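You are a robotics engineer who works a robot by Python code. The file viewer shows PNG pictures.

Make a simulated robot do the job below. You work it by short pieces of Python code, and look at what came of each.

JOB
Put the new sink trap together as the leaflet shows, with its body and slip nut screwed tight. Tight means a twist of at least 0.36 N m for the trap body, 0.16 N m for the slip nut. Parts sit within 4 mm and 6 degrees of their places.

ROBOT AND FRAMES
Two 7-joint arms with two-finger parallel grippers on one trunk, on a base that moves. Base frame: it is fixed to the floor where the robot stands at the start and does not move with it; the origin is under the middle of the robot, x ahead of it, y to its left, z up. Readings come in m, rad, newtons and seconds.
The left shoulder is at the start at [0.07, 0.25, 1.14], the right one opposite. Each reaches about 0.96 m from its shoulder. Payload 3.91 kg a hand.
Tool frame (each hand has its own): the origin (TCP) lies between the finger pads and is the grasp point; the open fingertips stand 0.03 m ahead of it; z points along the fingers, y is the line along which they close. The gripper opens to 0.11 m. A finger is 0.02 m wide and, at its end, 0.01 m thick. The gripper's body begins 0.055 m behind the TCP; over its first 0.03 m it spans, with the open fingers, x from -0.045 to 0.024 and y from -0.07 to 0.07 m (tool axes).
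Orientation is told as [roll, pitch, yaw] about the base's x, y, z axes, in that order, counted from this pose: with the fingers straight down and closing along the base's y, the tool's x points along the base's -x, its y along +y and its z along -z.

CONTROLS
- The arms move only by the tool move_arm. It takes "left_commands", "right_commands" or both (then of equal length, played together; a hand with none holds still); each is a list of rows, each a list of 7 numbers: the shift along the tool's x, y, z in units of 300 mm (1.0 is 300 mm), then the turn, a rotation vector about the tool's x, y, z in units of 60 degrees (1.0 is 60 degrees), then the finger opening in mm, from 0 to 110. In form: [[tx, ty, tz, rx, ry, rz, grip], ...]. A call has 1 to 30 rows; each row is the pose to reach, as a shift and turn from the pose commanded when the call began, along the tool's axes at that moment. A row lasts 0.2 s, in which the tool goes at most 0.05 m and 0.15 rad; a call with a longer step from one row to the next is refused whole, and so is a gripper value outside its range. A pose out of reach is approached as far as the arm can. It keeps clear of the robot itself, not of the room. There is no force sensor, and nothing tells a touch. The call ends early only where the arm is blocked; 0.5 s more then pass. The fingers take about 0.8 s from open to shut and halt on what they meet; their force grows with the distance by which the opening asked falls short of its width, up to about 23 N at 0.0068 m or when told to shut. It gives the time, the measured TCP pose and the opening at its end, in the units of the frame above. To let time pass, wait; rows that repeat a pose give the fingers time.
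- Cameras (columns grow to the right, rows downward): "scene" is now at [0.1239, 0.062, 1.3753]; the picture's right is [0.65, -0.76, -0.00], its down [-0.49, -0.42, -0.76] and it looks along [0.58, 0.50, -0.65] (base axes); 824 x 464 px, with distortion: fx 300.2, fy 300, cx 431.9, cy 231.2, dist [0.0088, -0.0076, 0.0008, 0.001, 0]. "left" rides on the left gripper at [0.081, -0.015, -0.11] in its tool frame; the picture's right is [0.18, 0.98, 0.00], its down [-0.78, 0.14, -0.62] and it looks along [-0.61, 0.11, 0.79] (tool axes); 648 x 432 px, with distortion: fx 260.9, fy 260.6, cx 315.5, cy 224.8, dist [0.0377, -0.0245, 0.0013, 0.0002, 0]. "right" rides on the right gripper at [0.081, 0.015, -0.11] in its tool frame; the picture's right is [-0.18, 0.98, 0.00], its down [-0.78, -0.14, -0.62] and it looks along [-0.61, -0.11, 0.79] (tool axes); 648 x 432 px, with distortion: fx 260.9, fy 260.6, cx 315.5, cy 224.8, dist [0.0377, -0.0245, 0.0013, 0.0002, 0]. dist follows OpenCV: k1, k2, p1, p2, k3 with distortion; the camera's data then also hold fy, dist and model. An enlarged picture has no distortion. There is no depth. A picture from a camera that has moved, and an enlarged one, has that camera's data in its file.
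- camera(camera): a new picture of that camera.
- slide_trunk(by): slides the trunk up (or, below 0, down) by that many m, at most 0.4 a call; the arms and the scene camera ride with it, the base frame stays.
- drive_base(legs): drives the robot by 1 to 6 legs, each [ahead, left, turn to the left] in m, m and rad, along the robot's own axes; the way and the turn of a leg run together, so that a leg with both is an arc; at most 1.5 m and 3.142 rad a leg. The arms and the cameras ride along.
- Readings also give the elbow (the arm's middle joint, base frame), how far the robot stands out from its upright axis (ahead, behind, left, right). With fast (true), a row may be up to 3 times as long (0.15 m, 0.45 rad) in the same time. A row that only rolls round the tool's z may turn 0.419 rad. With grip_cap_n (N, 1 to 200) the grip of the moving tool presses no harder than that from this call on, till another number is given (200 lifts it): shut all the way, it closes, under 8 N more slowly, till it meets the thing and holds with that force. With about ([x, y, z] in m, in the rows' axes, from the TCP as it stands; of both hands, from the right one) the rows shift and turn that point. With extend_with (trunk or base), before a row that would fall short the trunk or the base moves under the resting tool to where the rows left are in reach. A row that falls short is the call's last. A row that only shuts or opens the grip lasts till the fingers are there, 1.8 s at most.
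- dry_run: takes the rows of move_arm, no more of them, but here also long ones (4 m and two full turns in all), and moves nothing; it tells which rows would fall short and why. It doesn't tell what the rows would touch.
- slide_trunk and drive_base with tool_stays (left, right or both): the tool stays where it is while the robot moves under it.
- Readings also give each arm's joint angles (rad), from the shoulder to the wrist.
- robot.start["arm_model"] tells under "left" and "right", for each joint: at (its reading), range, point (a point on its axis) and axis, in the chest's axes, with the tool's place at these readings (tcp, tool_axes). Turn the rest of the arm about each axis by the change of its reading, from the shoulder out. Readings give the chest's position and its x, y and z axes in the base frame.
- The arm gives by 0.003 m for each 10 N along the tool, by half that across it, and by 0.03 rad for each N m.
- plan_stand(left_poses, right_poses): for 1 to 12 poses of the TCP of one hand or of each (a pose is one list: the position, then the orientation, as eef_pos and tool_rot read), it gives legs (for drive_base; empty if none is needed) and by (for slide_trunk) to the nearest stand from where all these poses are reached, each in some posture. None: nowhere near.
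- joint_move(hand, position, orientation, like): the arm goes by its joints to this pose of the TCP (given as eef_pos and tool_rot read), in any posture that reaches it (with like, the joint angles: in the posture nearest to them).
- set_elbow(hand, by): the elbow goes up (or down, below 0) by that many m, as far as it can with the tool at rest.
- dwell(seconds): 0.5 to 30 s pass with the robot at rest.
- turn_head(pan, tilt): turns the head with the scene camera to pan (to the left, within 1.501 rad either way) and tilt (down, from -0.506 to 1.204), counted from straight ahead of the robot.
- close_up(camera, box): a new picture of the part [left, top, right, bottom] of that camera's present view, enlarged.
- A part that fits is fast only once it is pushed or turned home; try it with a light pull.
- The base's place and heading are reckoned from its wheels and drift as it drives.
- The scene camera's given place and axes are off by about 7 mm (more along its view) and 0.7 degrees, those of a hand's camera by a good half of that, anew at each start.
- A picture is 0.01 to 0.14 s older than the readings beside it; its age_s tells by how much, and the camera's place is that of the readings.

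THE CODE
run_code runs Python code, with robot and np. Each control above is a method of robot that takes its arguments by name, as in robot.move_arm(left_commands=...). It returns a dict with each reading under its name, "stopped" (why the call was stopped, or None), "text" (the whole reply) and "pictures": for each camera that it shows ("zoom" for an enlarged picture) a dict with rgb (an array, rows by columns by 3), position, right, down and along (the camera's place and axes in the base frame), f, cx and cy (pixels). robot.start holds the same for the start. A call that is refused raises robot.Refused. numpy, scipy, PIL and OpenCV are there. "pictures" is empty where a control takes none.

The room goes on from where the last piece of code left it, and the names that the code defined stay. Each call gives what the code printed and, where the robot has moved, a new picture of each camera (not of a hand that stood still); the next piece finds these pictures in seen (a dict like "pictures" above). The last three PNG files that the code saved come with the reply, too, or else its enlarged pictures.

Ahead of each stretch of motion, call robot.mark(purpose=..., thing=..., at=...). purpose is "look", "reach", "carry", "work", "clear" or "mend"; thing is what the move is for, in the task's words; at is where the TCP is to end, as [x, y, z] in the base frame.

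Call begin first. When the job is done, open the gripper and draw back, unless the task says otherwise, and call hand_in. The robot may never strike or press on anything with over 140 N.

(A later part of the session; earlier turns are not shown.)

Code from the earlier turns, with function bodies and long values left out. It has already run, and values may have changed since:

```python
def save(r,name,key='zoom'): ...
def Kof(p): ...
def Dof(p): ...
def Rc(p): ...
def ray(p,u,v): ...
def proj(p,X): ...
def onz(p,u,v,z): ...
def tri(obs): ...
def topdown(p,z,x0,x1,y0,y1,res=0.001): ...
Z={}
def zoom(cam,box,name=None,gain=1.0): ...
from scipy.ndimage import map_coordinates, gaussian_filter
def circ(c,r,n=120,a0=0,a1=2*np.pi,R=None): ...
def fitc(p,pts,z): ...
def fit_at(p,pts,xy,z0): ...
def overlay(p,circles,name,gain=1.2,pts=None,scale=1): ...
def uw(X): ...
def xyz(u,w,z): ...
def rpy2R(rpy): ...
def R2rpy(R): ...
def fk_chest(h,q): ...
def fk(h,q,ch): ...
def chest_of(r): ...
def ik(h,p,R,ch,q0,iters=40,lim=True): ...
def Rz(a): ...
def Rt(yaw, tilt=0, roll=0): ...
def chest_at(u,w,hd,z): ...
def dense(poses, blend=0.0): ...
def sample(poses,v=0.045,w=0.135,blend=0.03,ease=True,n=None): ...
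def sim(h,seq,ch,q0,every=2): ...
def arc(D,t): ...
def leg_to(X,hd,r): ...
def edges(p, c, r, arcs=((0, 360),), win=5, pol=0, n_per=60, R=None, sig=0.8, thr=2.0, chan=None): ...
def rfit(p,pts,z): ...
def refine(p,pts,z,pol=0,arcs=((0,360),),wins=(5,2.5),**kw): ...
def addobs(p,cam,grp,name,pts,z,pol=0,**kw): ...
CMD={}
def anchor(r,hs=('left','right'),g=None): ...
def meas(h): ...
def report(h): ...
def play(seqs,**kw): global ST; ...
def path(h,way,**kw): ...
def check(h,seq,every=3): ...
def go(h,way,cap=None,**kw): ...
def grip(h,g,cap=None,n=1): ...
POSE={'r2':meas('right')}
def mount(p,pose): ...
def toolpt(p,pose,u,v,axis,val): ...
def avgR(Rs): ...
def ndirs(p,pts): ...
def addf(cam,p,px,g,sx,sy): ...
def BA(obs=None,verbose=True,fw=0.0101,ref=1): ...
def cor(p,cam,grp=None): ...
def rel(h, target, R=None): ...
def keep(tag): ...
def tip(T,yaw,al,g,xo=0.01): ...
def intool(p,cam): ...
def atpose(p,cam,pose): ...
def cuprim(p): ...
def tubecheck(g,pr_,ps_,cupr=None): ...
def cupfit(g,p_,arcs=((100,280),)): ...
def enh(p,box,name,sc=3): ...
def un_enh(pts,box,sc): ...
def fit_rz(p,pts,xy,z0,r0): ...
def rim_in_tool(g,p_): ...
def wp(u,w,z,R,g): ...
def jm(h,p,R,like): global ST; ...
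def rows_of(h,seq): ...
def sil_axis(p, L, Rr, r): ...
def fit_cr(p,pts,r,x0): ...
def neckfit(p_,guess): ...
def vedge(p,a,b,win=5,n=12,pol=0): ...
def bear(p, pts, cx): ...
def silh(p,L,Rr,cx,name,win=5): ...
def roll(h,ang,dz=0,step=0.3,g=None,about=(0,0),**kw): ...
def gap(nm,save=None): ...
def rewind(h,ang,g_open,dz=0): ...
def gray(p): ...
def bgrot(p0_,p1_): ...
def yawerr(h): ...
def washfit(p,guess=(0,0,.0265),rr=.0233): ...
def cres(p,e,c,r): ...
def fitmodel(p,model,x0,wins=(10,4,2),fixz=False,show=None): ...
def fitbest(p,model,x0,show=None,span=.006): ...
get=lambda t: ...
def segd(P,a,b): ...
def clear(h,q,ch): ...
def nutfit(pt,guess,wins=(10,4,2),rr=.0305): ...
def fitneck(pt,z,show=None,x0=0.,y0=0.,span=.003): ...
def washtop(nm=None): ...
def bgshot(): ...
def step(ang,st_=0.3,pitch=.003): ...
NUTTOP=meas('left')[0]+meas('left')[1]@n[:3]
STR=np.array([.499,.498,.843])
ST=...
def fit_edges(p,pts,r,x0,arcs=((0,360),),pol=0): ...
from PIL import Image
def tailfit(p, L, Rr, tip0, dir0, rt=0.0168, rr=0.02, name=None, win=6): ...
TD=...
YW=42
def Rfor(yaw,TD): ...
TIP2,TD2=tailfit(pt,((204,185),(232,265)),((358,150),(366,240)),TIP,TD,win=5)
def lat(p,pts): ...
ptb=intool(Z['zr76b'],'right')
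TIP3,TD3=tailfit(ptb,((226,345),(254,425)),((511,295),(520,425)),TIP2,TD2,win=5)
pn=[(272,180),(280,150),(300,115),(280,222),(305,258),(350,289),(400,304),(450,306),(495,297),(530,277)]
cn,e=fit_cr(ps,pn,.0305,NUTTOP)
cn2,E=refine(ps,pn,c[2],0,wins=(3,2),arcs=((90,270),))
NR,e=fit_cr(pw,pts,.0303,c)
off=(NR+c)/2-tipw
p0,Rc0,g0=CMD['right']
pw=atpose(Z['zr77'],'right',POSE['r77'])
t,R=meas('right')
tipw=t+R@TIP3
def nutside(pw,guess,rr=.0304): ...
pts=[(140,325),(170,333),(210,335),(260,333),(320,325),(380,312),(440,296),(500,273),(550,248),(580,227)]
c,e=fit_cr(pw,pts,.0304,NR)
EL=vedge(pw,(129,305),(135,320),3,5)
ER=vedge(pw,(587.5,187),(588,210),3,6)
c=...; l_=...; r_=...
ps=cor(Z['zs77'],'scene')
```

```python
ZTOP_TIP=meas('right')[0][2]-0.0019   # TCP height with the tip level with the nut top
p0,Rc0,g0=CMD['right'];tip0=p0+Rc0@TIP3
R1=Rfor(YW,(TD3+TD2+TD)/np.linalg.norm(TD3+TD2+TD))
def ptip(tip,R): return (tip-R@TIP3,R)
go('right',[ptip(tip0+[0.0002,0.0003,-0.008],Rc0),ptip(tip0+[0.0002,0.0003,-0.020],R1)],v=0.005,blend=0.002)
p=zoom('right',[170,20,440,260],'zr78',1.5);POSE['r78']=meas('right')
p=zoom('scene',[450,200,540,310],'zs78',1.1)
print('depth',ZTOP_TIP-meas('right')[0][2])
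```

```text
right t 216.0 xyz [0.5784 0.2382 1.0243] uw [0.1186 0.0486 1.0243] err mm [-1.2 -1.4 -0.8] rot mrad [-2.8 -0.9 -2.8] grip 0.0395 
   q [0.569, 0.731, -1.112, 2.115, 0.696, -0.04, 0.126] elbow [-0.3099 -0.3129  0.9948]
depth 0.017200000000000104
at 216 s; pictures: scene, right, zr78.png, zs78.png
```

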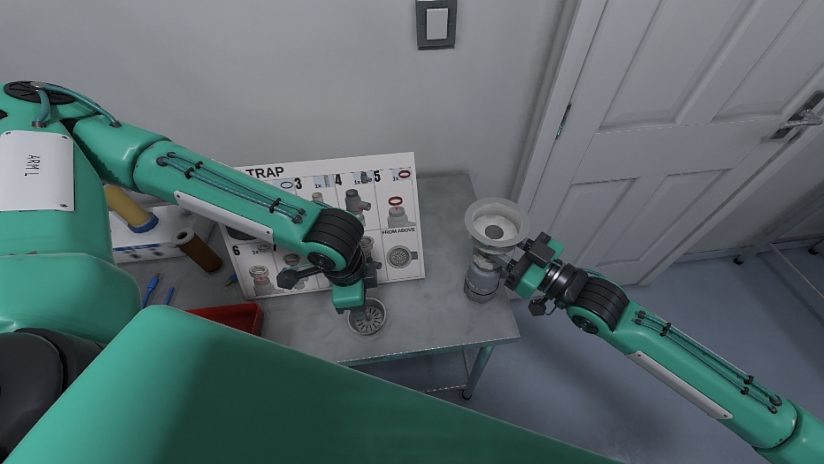

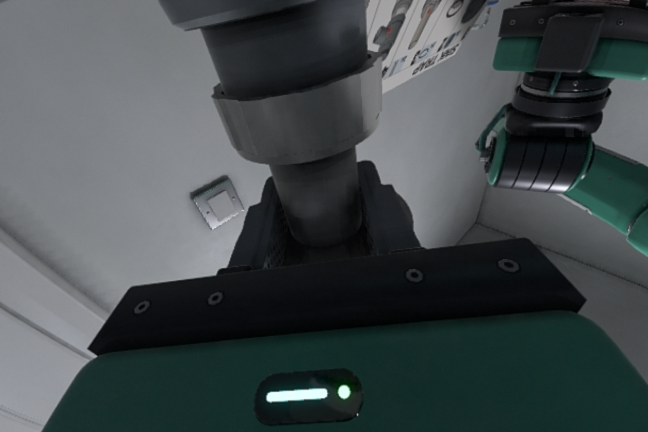

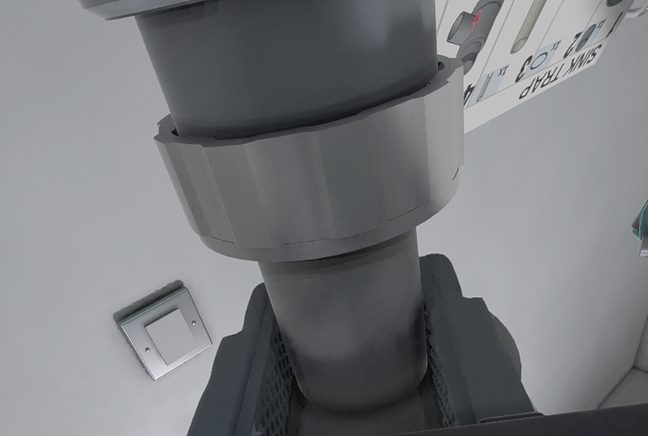

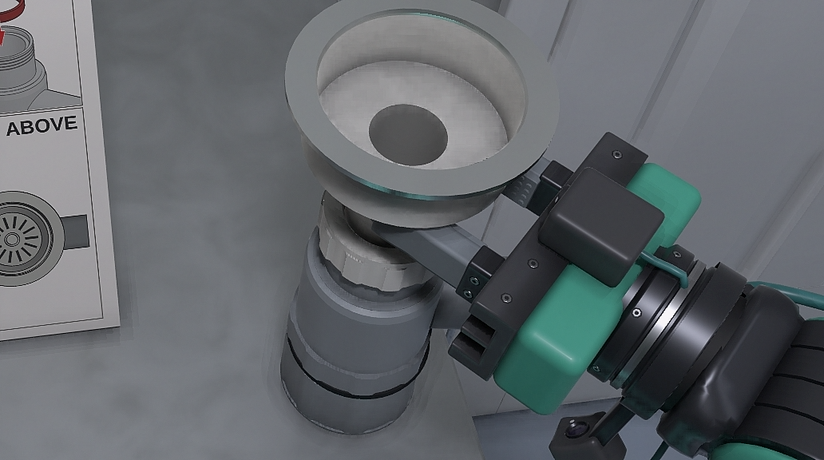

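```python
p0,Rc0,g0=CMD['right']
go('right',[(p0+[0.0003,0,-0.0245],Rc0)],v=0.006)
p=zoom('right',[170,60,440,280],'zr79',1.5);POSE['r79']=meas('right')
p=zoom('scene',[450,200,540,310],'zs79',1.1)
print('depth',ZTOP_TIP-meas('right')[0][2])
pt=intool(Z['zr79'],'right')
```

```text
right t 217.3 xyz [0.5792 0.2403 1.0012] uw [0.1198 0.0506 1.0012] err mm [-0.7  0.7  0.6] rot mrad [-0.4 -2.7 -3.8] grip 0.0395 
   q [0.562, 0.73, -1.152, 2.073, 0.681, 0.017, 0.112] elbow [-0.31   -0.3091  0.9929]
depth 0.0403
at 217 s; pictures: scene, right, zr79.png, zs79.png
```

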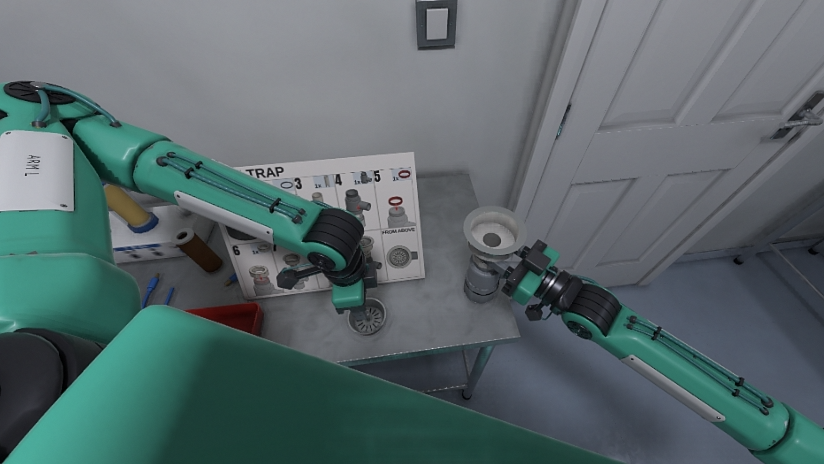

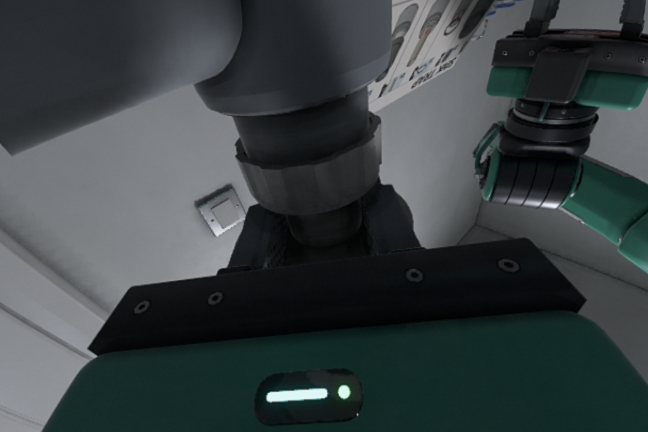

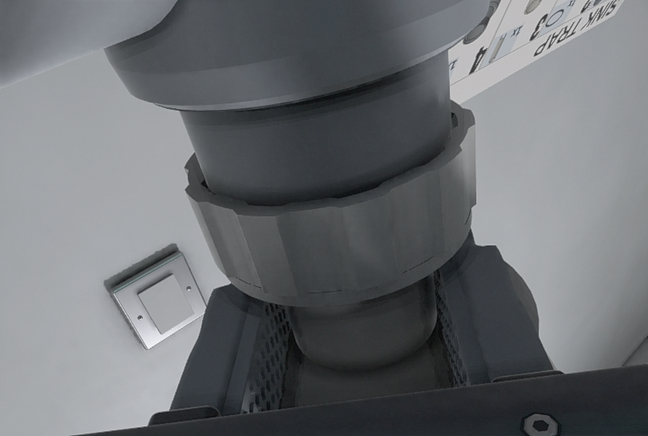

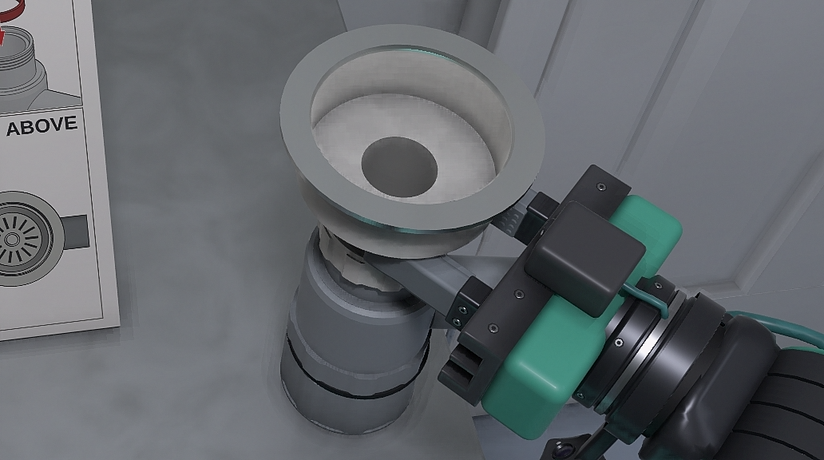

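```python
def depth_img(name,pose,guess=None,show=None):
    pw=atpose(Z[name],'right',pose);t,R=pose;tipw=t+R@TIP3;ax=R@TD3
    best=None;g=gaussian_filter(pw['rgb'].astype(float).mean(2),.8)
    v=tipw-pw['position'];a0=np.arctan2(-v[1],-v[0]);out=[]
    for d in np.arange(0.030,0.048,0.0001):
        c=tipw-ax*d
        f=lambda dz:map_coordinates(g,proj(pw,circ(c+[0,0,dz],.0304,60,a0-1.0,a0+1.0)).T[::-1],order=1)
        out.append((np.abs(f(0.0004)-f(-0.0004)).mean(),d))
    s_,d=max(out);c=tipw-ax*d
    base=tipw-ax*0.070;out=[]
    for k in np.arange(-0.004,0.004,0.0001):
        f=lambda dz:map_coordinates(g,proj(pw,circ(base+[0,0,k+dz],.02,40,a0-0.9,a0+0.9)).T[::-1],order=1)
        out.append((np.abs(f(0.0004)-f(-0.0004)).mean(),k))
    s2,k=max(out)
    print(name,'nut top at %.1f mm from nominal tip (score %.1f); tail base shift %.1f mm (score %.1f)'%(d*1e3,s_,k*1e3,s2))
    if show: overlay(pw,[[*c,.0304],[*(base+[0,0,k]),.02]],show,gain=1.8,scale=2)
depth_img('zr79',POSE['r79'])
robot.mark(purpose='work',thing='waste outlet',at=[float(x) for x in CMD['right'][0]-[0,0,0.003]])
p0,Rc0,g0=CMD['right']
play({'right':[(p0+[0,0,-0.0018],Rc0,0),(p0+[0,0,-0.0035],Rc0,0)]})
p=zoom('right',[170,60,440,280],'zr80',1.5);POSE['r80']=meas('right')
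print('depth',ZTOP_TIP-meas('right')[0][2])
depth_img('zr80',POSE['r80'],show='o.png')
p=zoom('scene',[450,200,540,310],'zs80',1.1)
```

```text
zr79 nut top at 40.0 mm from nominal tip (score 11.0); tail base shift -1.6 mm (score 2.3)
right t 218.2 xyz [0.5794 0.2401 1.001 ] uw [0.12   0.0503 1.001 ] err mm [-0.5  0.5  3.9] rot mrad [ 3.1 -3.2 -0.7] grip 0.0395 
   q [0.567, 0.731, -1.159, 2.068, 0.682, 0.03, 0.115] elbow [-0.3089 -0.3105  0.9924]
depth 0.0405000000000002
zr80 nut top at 40.5 mm from nominal tip (score 12.9); tail base shift 0.3 mm (score 2.3)
at 218 s; pictures: scene, zr80.png, o.png, zs80.png
```

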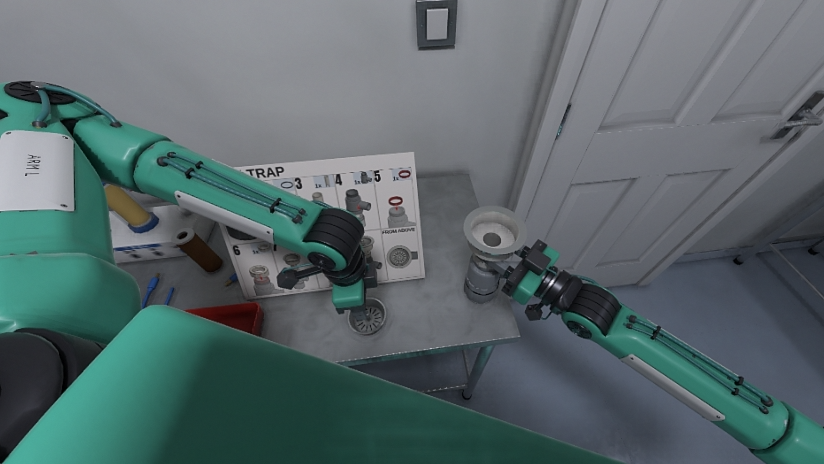

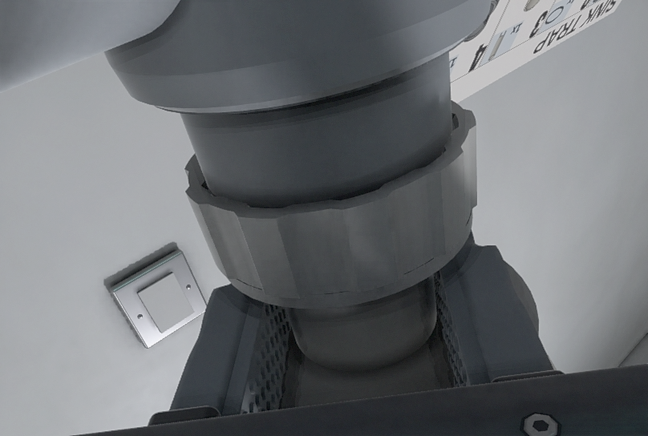

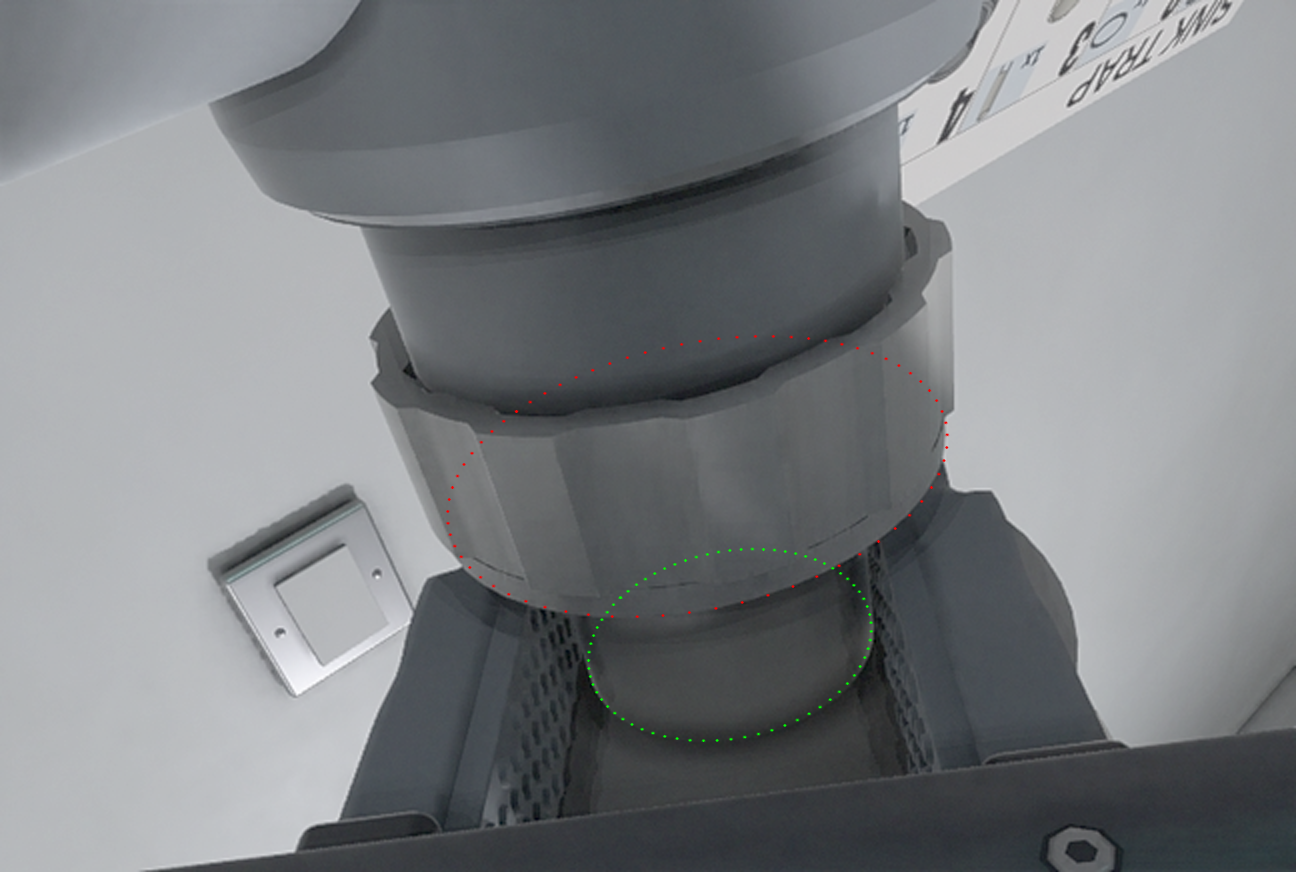

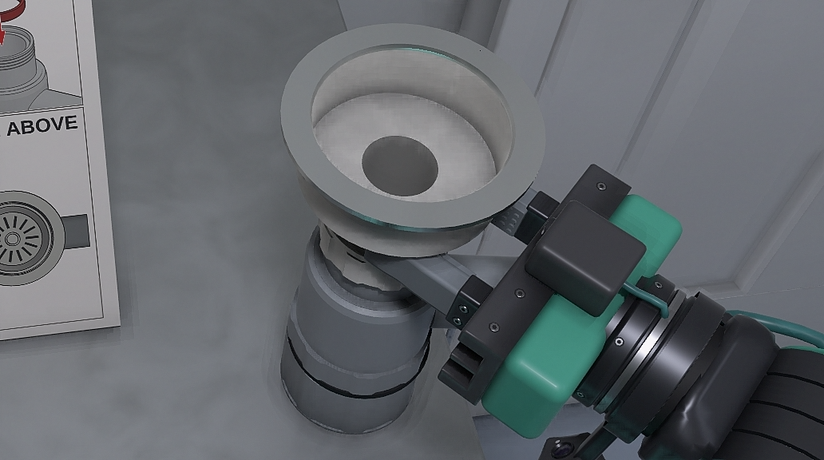

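```python
p0,Rc0,g0=CMD['right'];PB=p0.copy()
zb=zoom('scene',[460,265,505,310],'zs80b',1.1)
play({'right':[(p0+[0,0,0.004],Rc0,0),(p0+[0,0,0.0075],Rc0,0)]})
p=zoom('right',[170,60,440,280],'zr81',1.5);POSE['r81']=meas('right')
print('depth',ZTOP_TIP-meas('right')[0][2])
depth_img('zr81',POSE['r81'])
za=zoom('scene',[460,265,505,310],'zs81b',1.1)
```

```text
right t 218.9 xyz [0.5786 0.2398 1.0042] uw [0.1191 0.0502 1.0042] err mm [-1.3  0.2 -0.4] rot mrad [-1.6  0.6 -2.7] grip 0.0395 
   q [0.569, 0.733, -1.154, 2.075, 0.684, 0.017, 0.117] elbow [-0.312  -0.3132  0.9948]
depth 0.03730000000000011
zr81 nut top at 38.4 mm from nominal tip (score 13.9); tail base shift -1.7 mm (score 2.4)
at 219 s; pictures: scene, zs80b.png, zr81.png, zs81b.png
```

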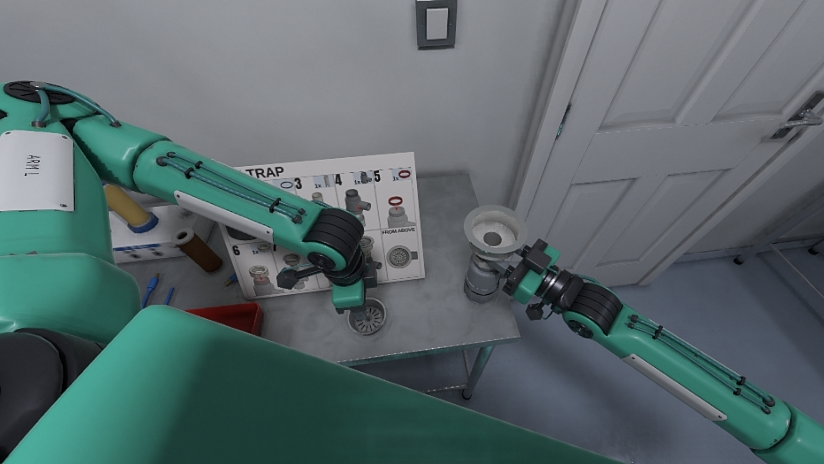

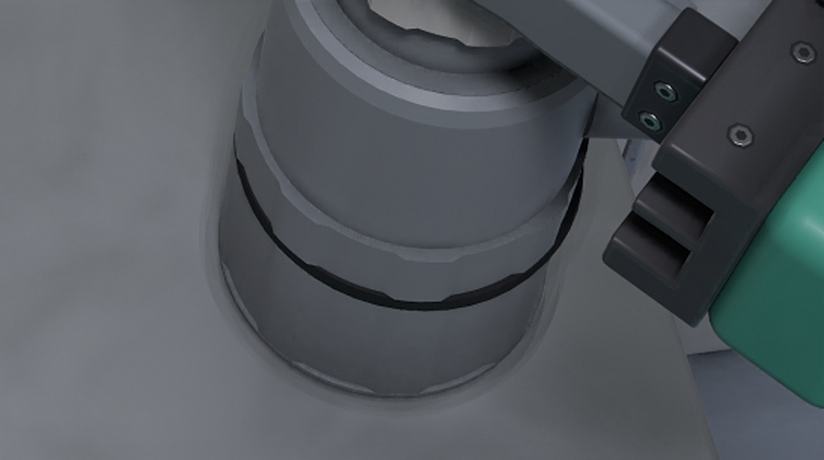

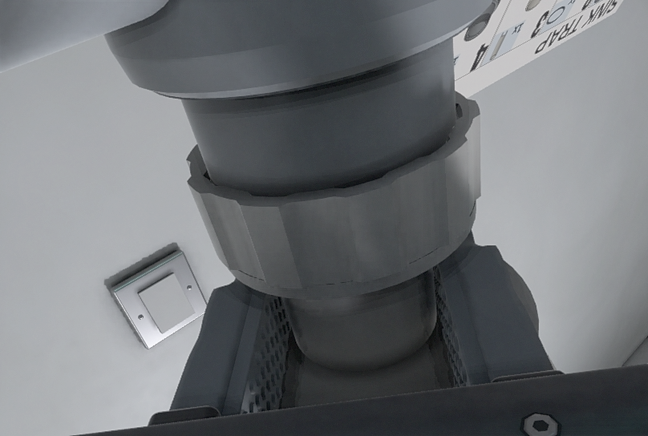

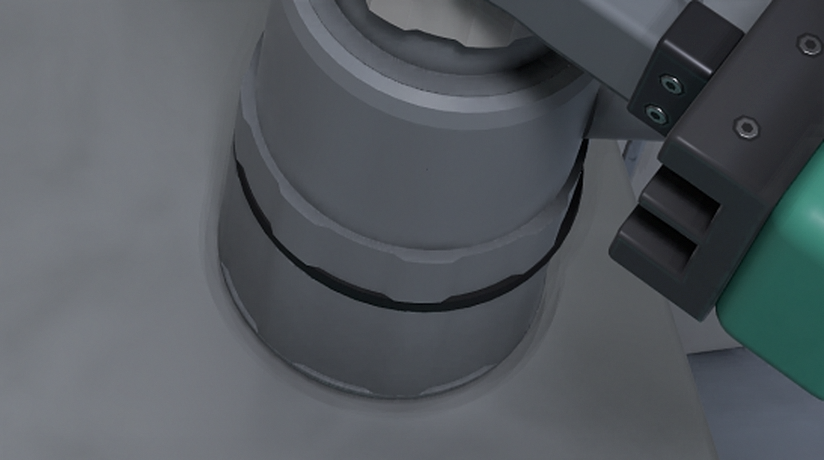

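```python
p0,Rc0,g0=CMD['right']
pd=p0+[0.0003,0,-0.0045]
play({'right':[(p0+[0,0,-0.003],Rc0,0),(pd,Rc0,0)]})
p=zoom('right',[170,60,440,280]);Z['zr82']=p;depth_img('zr82',meas('right'))
bk=-np.array([Rc0[0,2],Rc0[1,2],0]);bk/=np.linalg.norm(bk)
pe=pd+0.16*bk+[0,0,0.05]
robot.mark(purpose='clear',thing='waste outlet',at=[float(x) for x in pe])
grip('right',64)
seq=path('right',[(pd+0.085*bk,Rc0,64),(pe,Rc0,80)],v=0.04,blend=0.015)
check('right',seq,3)
play({'right':seq})
p=zoom('scene',[450,200,540,310],'zs82',1.1)
r=robot.camera(camera='left');Image.fromarray(r['pictures']['left']['rgb']).resize((1296,864)).save('l.png')
p=zoom('right',[200,20,420,200],'zr82',1.3);POSE['r82']=meas('right')
```

```text
right t 219.4 xyz [0.5786 0.2387 1.0017] uw [0.1189 0.0491 1.0017] err mm [-1.6 -0.9  1.6] rot mrad [ 1.2 -2.3 -2.7] grip 0.0395 
   q [0.569, 0.731, -1.159, 2.07, 0.682, 0.028, 0.117] elbow [-0.312  -0.3132  0.9948]
zr82 nut top at 40.1 mm from nominal tip (score 12.4); tail base shift -1.7 mm (score 2.2)
right t 220.0 xyz [0.5798 0.2391 1.0007] uw [0.1202 0.0493 1.0007] err mm [-0.4 -0.5  0.6] rot mrad [ 0.7 -1.3 -1.7] grip 0.0643 
   q [0.567, 0.731, -1.161, 2.066, 0.682, 0.031, 0.115] elbow [-0.312  -0.3132  0.9948]
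0 [0.103 0.034 1.   ] q [ 0.58  0.79 -1.18  2.09  0.69  0.07  0.13] elbow [-0.325 -0.327  1.006] 
3 [ 0.033 -0.029  1.022] q [ 0.6   1.09 -1.24  2.23  0.7   0.23  0.2 ] elbow [-0.399 -0.374  1.085] 
5 [ 0.002 -0.057  1.05 ] q [ 0.65  1.24 -1.27  2.3   0.69  0.3   0.27] elbow [-0.434 -0.387  1.135] 
6 rows; every row is in reach
right t 221.7 xyz [0.4804 0.1121 1.0499] uw [-0.0008 -0.0574  1.0499] err mm [-2.4 -0.5 -0.2] rot mrad [-2.8 -0.9  3.2] grip 0.0795 
   q [0.623, 1.258, -1.246, 2.313, 0.661, 0.309, 0.29] elbow [-0.4375 -0.3859  1.1374]
at 222 s; pictures: scene, right, zs82.png, l.png, zr82.png
```

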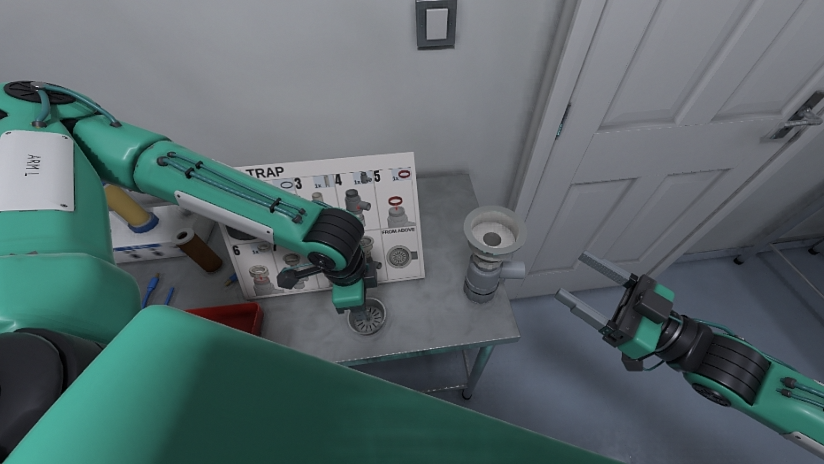

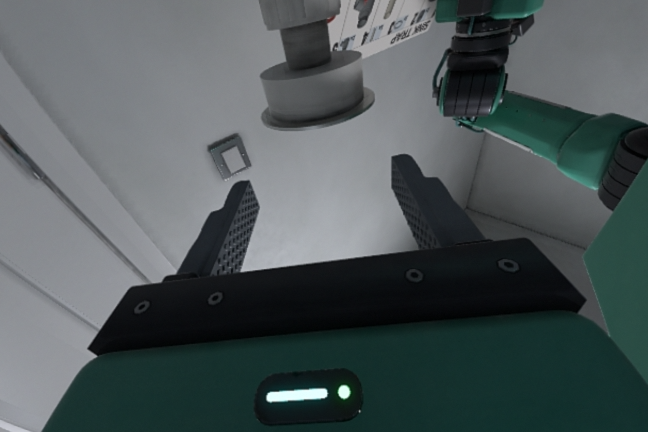

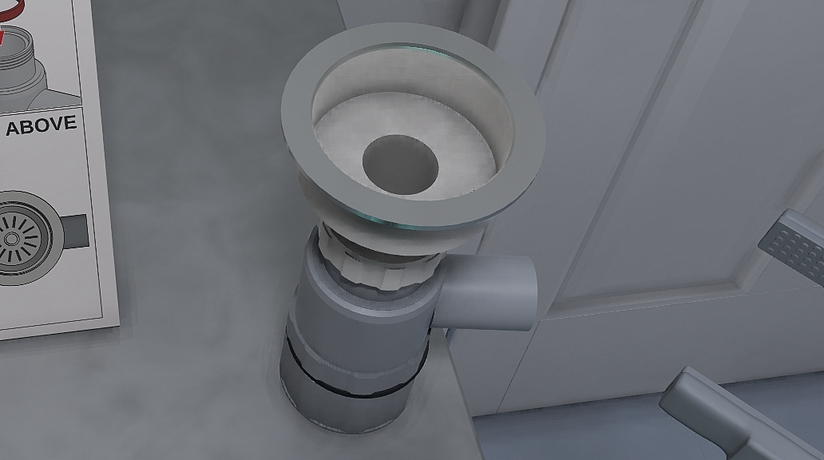

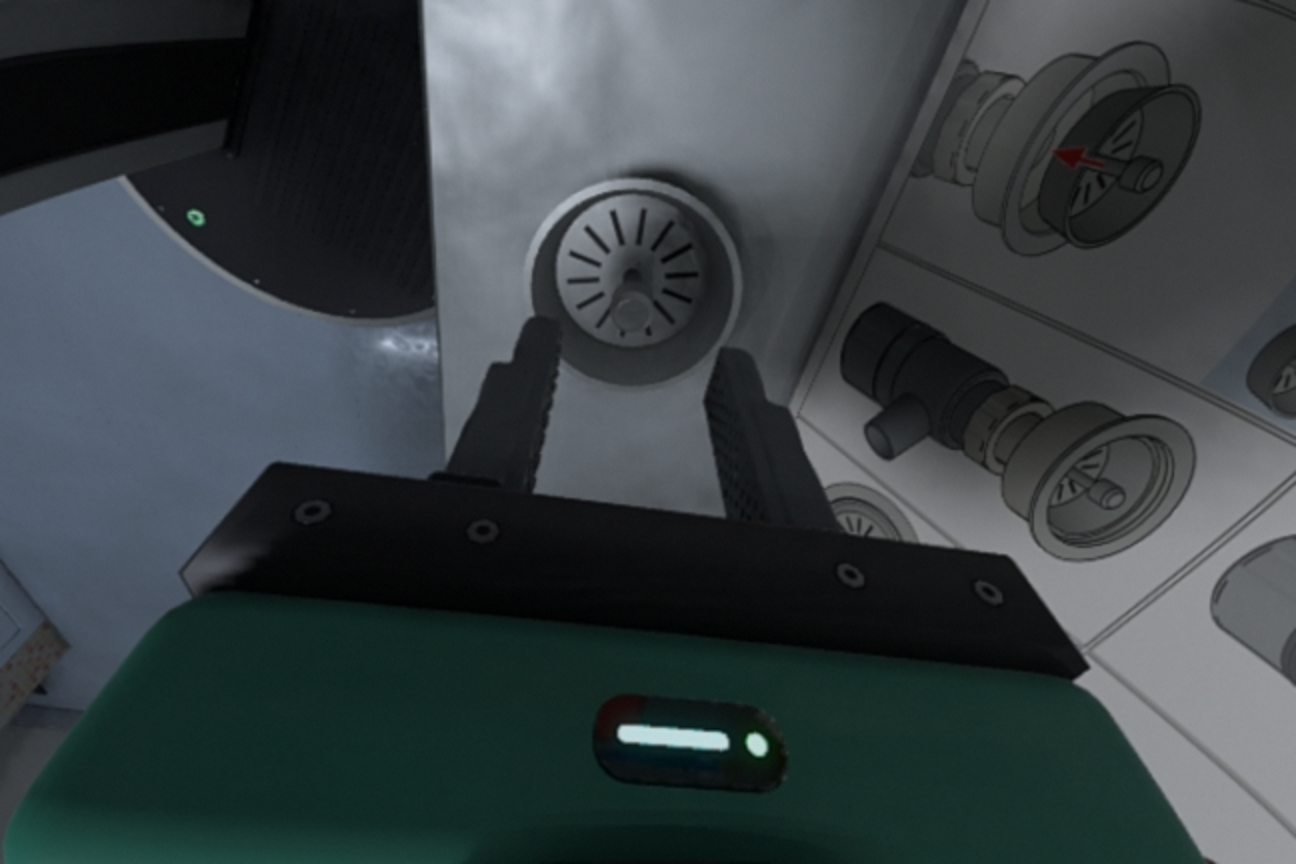

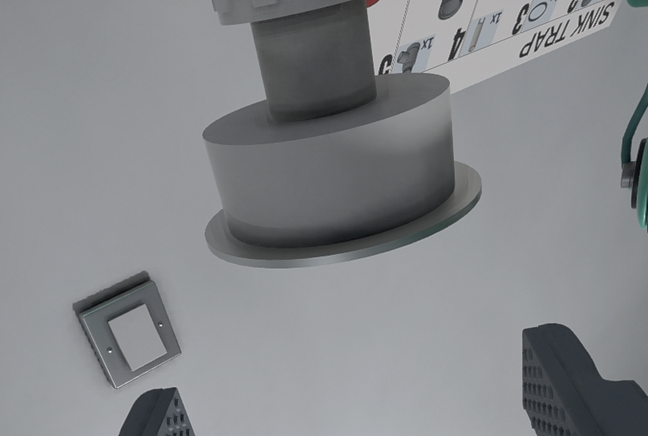

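```python
report('left')
p=zoom('left',[245,80,390,200],'zl83',1.3);POSE['l83']=meas('left')
p=zoom('left',[410,10,620,150],'zl83b',1.6)
p=zoom('left',[400,140,620,290],'zl83c',1.6)
```

```text
left t 221.7 xyz [0.499  0.4981 0.9269] uw [0.0881 0.3187 0.9269] err mm [ 0.   0.1 -1.1] rot mrad [ 0.9  6.3 -1. ] grip 0.0454 
   q [1.662, 1.002, -2.18, 2.457, 1.175, -1.203, 0.379] elbow [0.1952 0.6443 1.2579]
at 222 s; pictures: zl83.png, zl83b.png, zl83c.png
```

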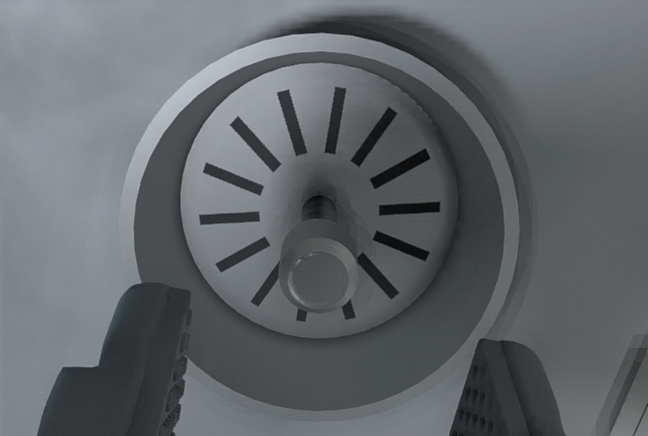

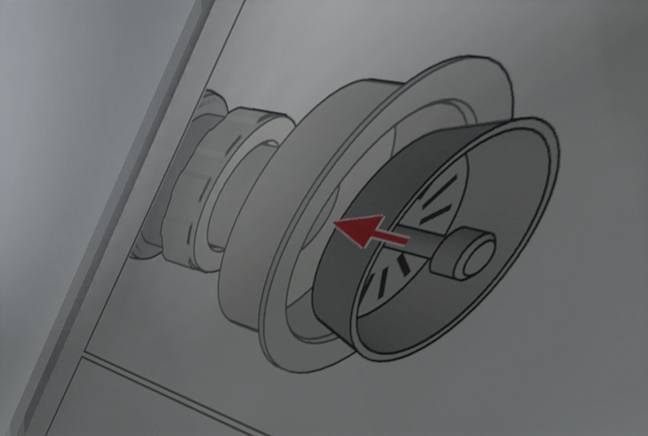

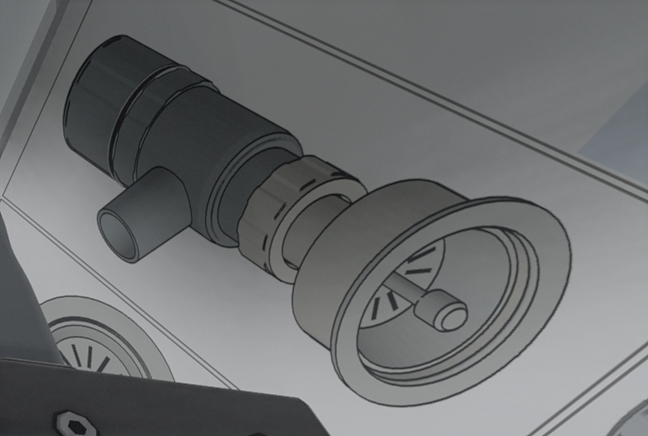

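```python
pl=atpose(Z['zl83'],'left',POSE['l83'])
ci,E=refine(pl,[*STR,.0384],STR[2],0,wins=(5,2),arcs=((0,200),));print('rim inner',ci)
rim=[(133,230),(140,180),(160,135),(215,82),(310,51),(400,72),(470,135),(505,215),(495,290),(420,375),(320,410),(230,385)]
print('rim in',fitc(pl,rim,STR[2]))
ro=[(119,225),(150,125),(215,62),(310,33),(410,57),(485,125),(520,220),(505,305)]
print('rim out',fitc(pl,ro,STR[2]))
fl=[(181,200),(215,108),(315,63),(420,108),(458,205),(420,295),(320,338),(220,296)]
xy=fitc(pl,rim,STR[2])[:2]
print('floor',fit_rz(pl,fl,xy,0.823,.031))
kt=[(291,281),(300,260),(320,252),(340,260),(349,281),(340,302),(320,310),(300,302)]
print('knob top',fit_rz(pl,kt,xy,0.86,.006))
k2=[(283,290),(295,307),(318,315),(343,306),(356,287)]
print('knob side upper',fit_rz(pl,k2,xy,0.86,.007))
k3=[(281,248),(292,228),(318,218),(345,228),(356,248)]
print('knob side lower',fit_rz(pl,k3,xy,0.85,.007))
k4=[(302,210),(306,201),(318,196),(332,201),(336,210)]
print('stem foot',fit_rz(pl,k4,xy,0.823,.004))
p=zoom('scene',[340,285,395,345],'zs83',1.2)
ps=cor(p,'scene')
overlay(ps,[[*xy,.843,.0384],[*xy,.86,.0055],[*xy,.85,.0073]],'o.png',scale=1)
```

```text
rim inner [0.499  0.4986 0.843  0.0383 0.0001]
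rim in [0.498  0.4956 0.843  0.0383 0.0005]
rim out [0.4985 0.4949 0.843  0.0417 0.0002]
floor (array([0.8208, 0.0314]), np.float64(0.0002831758402504561))
knob top (array([0.8584, 0.0059]), np.float64(0.0006606019786940202))
knob side upper (array([0.8574, 0.0075]), np.float64(0.0002982289957821488))
knob side lower (array([0.8454, 0.0079]), np.float64(0.00014402053659990158))
stem foot (array([0.821 , 0.0039]), np.float64(0.000193099552293565))
at 222 s; pictures: zs83.png, o.png
```

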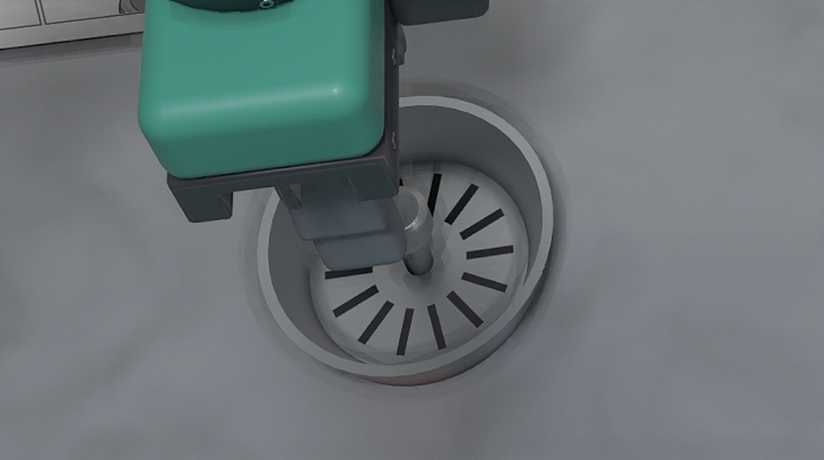

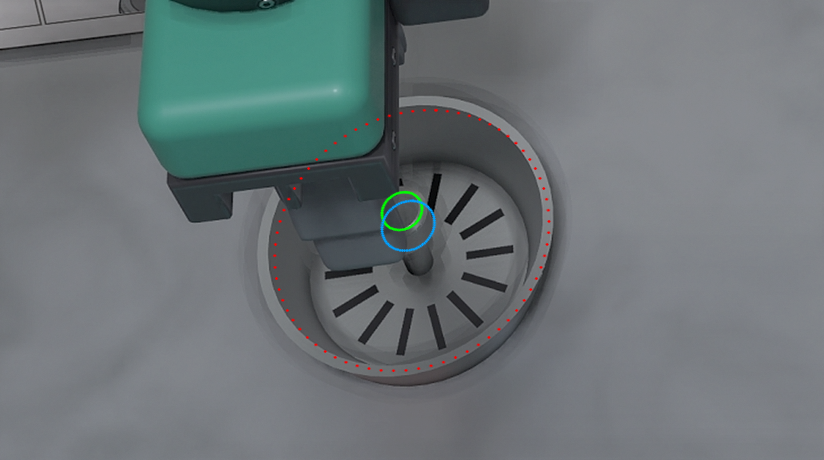

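```python
co,E=refine(pl,[0.4985,0.4951,.843,.0417],.843,0,wins=(3,2),arcs=((0,200),(240,320)));print(co)
overlay(pl,[co[:4],[*co[:3],.0384],[*co[:2],.8584,.0059],[*co[:2],.8454,.0078],[*co[:2],.8208,.0314]],'o.png',gain=1.4,scale=2)
SX=co[:2].copy()
pg=np.array([*SX,0.868])
for yaw in(-90,-70,-50):
    print('yaw',yaw)
    pf=np.array([*NUTTOP[:2],1.120])
    way=[(pg,Rt(-90),32),(pg+[0,0,.035],Rt(-90)),(xyz(0.10,0.22,1.06),Rt((-90+yaw)/2)),(xyz(0.12,0.15,1.135),Rt(yaw)),(pf+[0,0,.012],Rt(yaw)),(pf,Rt(yaw)),(pf-[0,0,.055],Rt(yaw))]
    seq=path('left',way);sim('left',seq,chest_of(ST),ST['left_joint angles'],2)
print([j['range'] for j in robot.start['arm_model']['left']['joints']] if 'joints' in robot.start['arm_model']['left'] else robot.start['arm_model']['left'])
```

```text
[0.4982 0.4954 0.843  0.0415 0.    ]
yaw -90
0 [0.087 0.317 0.897] q [ 1.59  0.97 -2.21  2.41  1.09 -1.16  0.4 ] elbow [0.2   0.634 1.244] 
2 [0.091 0.287 0.951] q [ 1.7   0.91 -2.12  2.43  1.27 -1.22  0.41] elbow [0.211 0.612 1.273] 
4 [0.097 0.24  1.027] q [ 1.83  0.81 -1.97  2.39  1.54 -1.29  0.41] elbow [0.22  0.575 1.318] 
6 [0.11  0.187 1.096] q [ 1.93  0.69 -1.85  2.26  1.76 -1.36  0.37] elbow [0.224 0.531 1.359] 
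8 [0.123 0.112 1.134] q [ 1.95  0.51 -1.79  2.05  1.86 -1.4   0.34] elbow [0.227 0.463 1.381] 
10 [0.127 0.058 1.087] q [ 1.87  0.37 -1.83  1.92  1.79 -1.34  0.35] elbow [0.232 0.403 1.358] 
11 [0.127 0.058 1.065] q [ 1.84  0.37 -1.86  1.92  1.75 -1.31  0.36] elbow [0.235 0.4   1.347] 
yaw -70
0 [0.087 0.317 0.897] q [ 1.59  0.97 -2.21  2.41  1.09 -1.16  0.4 ] elbow [0.2   0.634 1.244] 
2 [0.091 0.287 0.951] q [ 1.69  0.92 -2.11  2.43  1.27 -1.23  0.46] elbow [0.211 0.612 1.271] 
4 [0.097 0.24  1.027] q [ 1.82  0.81 -1.96  2.39  1.54 -1.3   0.55] elbow [0.221 0.576 1.315] 
6 [0.11  0.187 1.096] q [ 1.92  0.69 -1.84  2.26  1.76 -1.37  0.63] elbow [0.224 0.532 1.356] 
8 [0.123 0.112 1.134] q [ 1.95  0.51 -1.78  2.05  1.86 -1.4   0.69] elbow [0.227 0.463 1.38 ] 
10 [0.127 0.058 1.087] q [ 1.87  0.37 -1.83  1.92  1.79 -1.34  0.7 ] elbow [0.233 0.404 1.357] 
11 [0.127 0.058 1.065] q [ 1.84  0.37 -1.85  1.92  1.75 -1.31  0.71] elbow [0.235 0.4   1.346] 
yaw -50
0 [0.087 0.317 0.899] q [ 1.59  0.98 -2.21  2.41  1.09 -1.16  0.39] elbow [0.2   0.634 1.245] 
2 [0.09  0.291 0.944] q [ 1.67  0.93 -2.12  2.43  1.25 -1.22  0.5 ] elbow [0.209 0.616 1.266] 
4 [0.096 0.248 1.014] q [ 1.79  0.83 -1.97  2.4   1.5  -1.3   0.66] elbow [0.22  0.583 1.305] 
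6 [0.105 0.201 1.08 ] q [ 1.89  0.73 -1.85  2.3   1.71 -1.36  0.83] elbow [0.224 0.544 1.344] 
8 [0.119 0.145 1.13 ] q [ 1.96  0.6  -1.79  2.13  1.84 -1.41  1.02] elbow [0.225 0.496 1.375] 
10 [0.126 0.065 1.125] q [ 1.92  0.4  -1.78  1.93  1.85 -1.4   1.03] elbow [0.229 0.416 1.374] 
12 [0.127 0.058 1.065] q [ 1.83  0.37 -1.85  1.92  1.75 -1.32  1.06] elbow [0.236 0.4   1.344] 
{'at': [0.09023, 1.57795, 0.39375, 1.98496, 1.78442, -2.00591, 0.46199], 'range': [[-1.15192, 2.96706], [-0.40143, 2.56563], [-2.56563, 2.56563], [0.03491, 2.51327], [-2.86234, 2.86234], [-2.00713, 2.00713], [-3.00197, 3.00197]], 'point': [[0.0663, 0.1722, 0.0009], [0.0663, 0.2478, 0.001], [0.0662, 0.3678, 0.0021], [0.0837, 0.6477, 0.014], [0.1866, 0.6179, 0.0683], [0.3902, 0.5159, 0.1752], [0.3905, 0.516, 0.1202]], 'axis': [[0.0, -1.0, -0.0019], [0.9956, -0.0002, 0.0933], [0.0007, -1.0, -0.0091], [0.4682, 0.0083, -0.8836], [-0.8092, 0.4057, -0.4249], [-0.4461, -0.895, -0.0049], [-0.0056, -0.0027, 1.0]], 'slides': [False, False, False, False, False, False, False], 'tcp': [0.3913, 0.5164, -0.0148], 'tool_axes': [[-1.0, 0.0004, -0.0056], [0.0004, 1.0, 0.0027], [0.0056, 0.0027, -1.0]]}
at 222 s; pictures: o.png
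```

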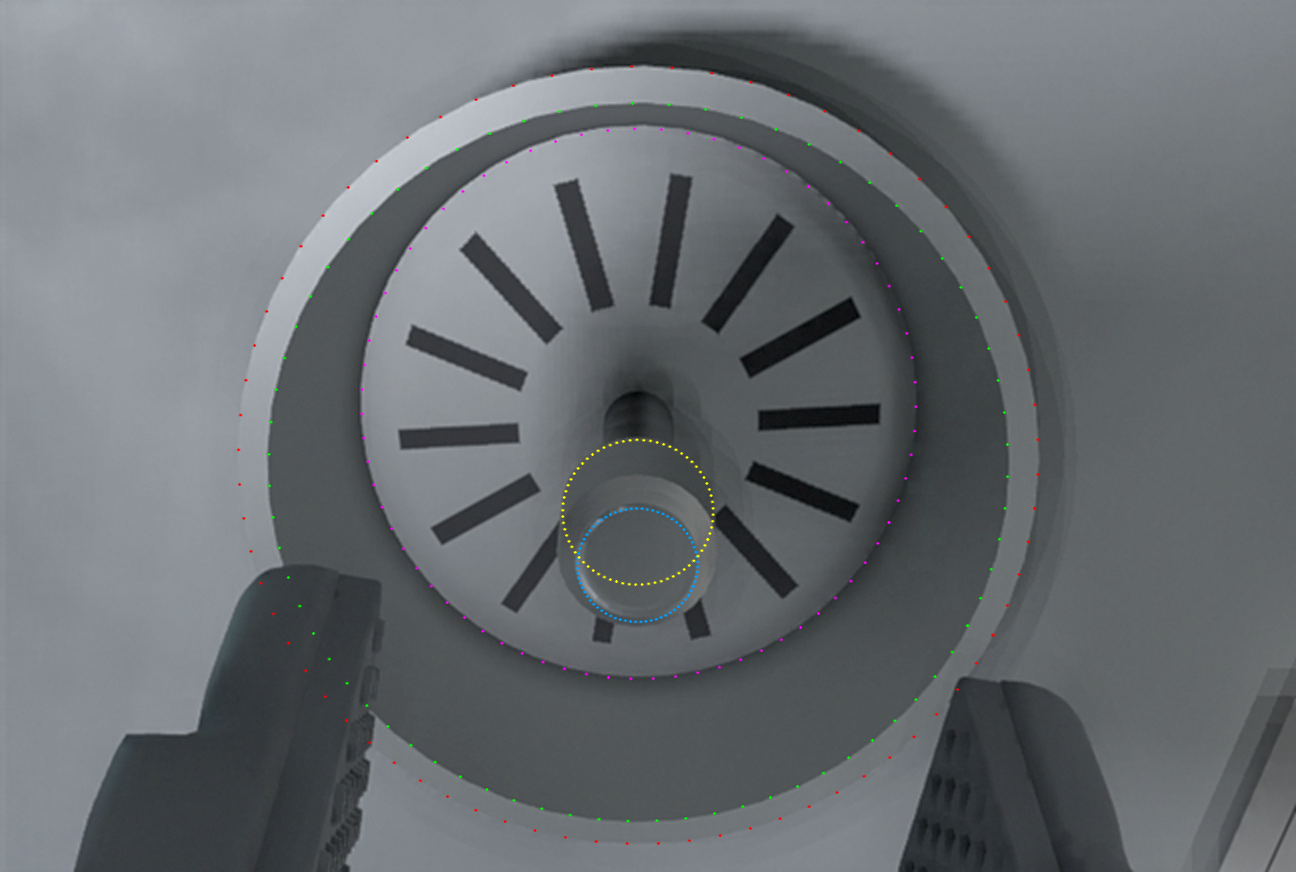

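```python
robot.mark(purpose='reach',thing='strainer',at=[float(x) for x in pg])
tg=rel('left',pg);tg[2]=0.8685
go('left',[(tg+[0,0,0.025],Rt(-90),32),(tg,Rt(-90),32)],v=0.025,blend=0.01)
p=zoom('left',[220,110,410,270],'zl84',1.4);POSE['l84']=meas('left')
pl=atpose(p,'left',POSE['l84'])
c,E=refine(pl,[*SX,.843,.0415],.843,0,wins=(8,3),arcs=((30,170),));t,R=meas('left');print(c,R.T@(c[:3]-t))
overlay(pl,[c[:4],[*c[:3],.0384],[*c[:2],.8584,.0059],[*c[:2],.8454,.0078],[*c[:2],.8208,.0314]],'o.png',gain=1.4,scale=2)
```

```text
left t 224.0 xyz [0.4988 0.4963 0.8675] uw [0.0876 0.317  0.8675] err mm [ 0.6  1.  -1. ] rot mrad [ 3.4  3.7 -2. ] grip 0.0318 
   q [1.499, 0.953, -2.196, 2.37, 1.018, -1.15, 0.415] elbow [0.2072 0.6289 1.2202]
[0.4988 0.4956 0.843  0.0418 0.    ] [-0.0007 -0.0001  0.0245]
at 224 s; pictures: scene, left, zl84.png, o.png
```

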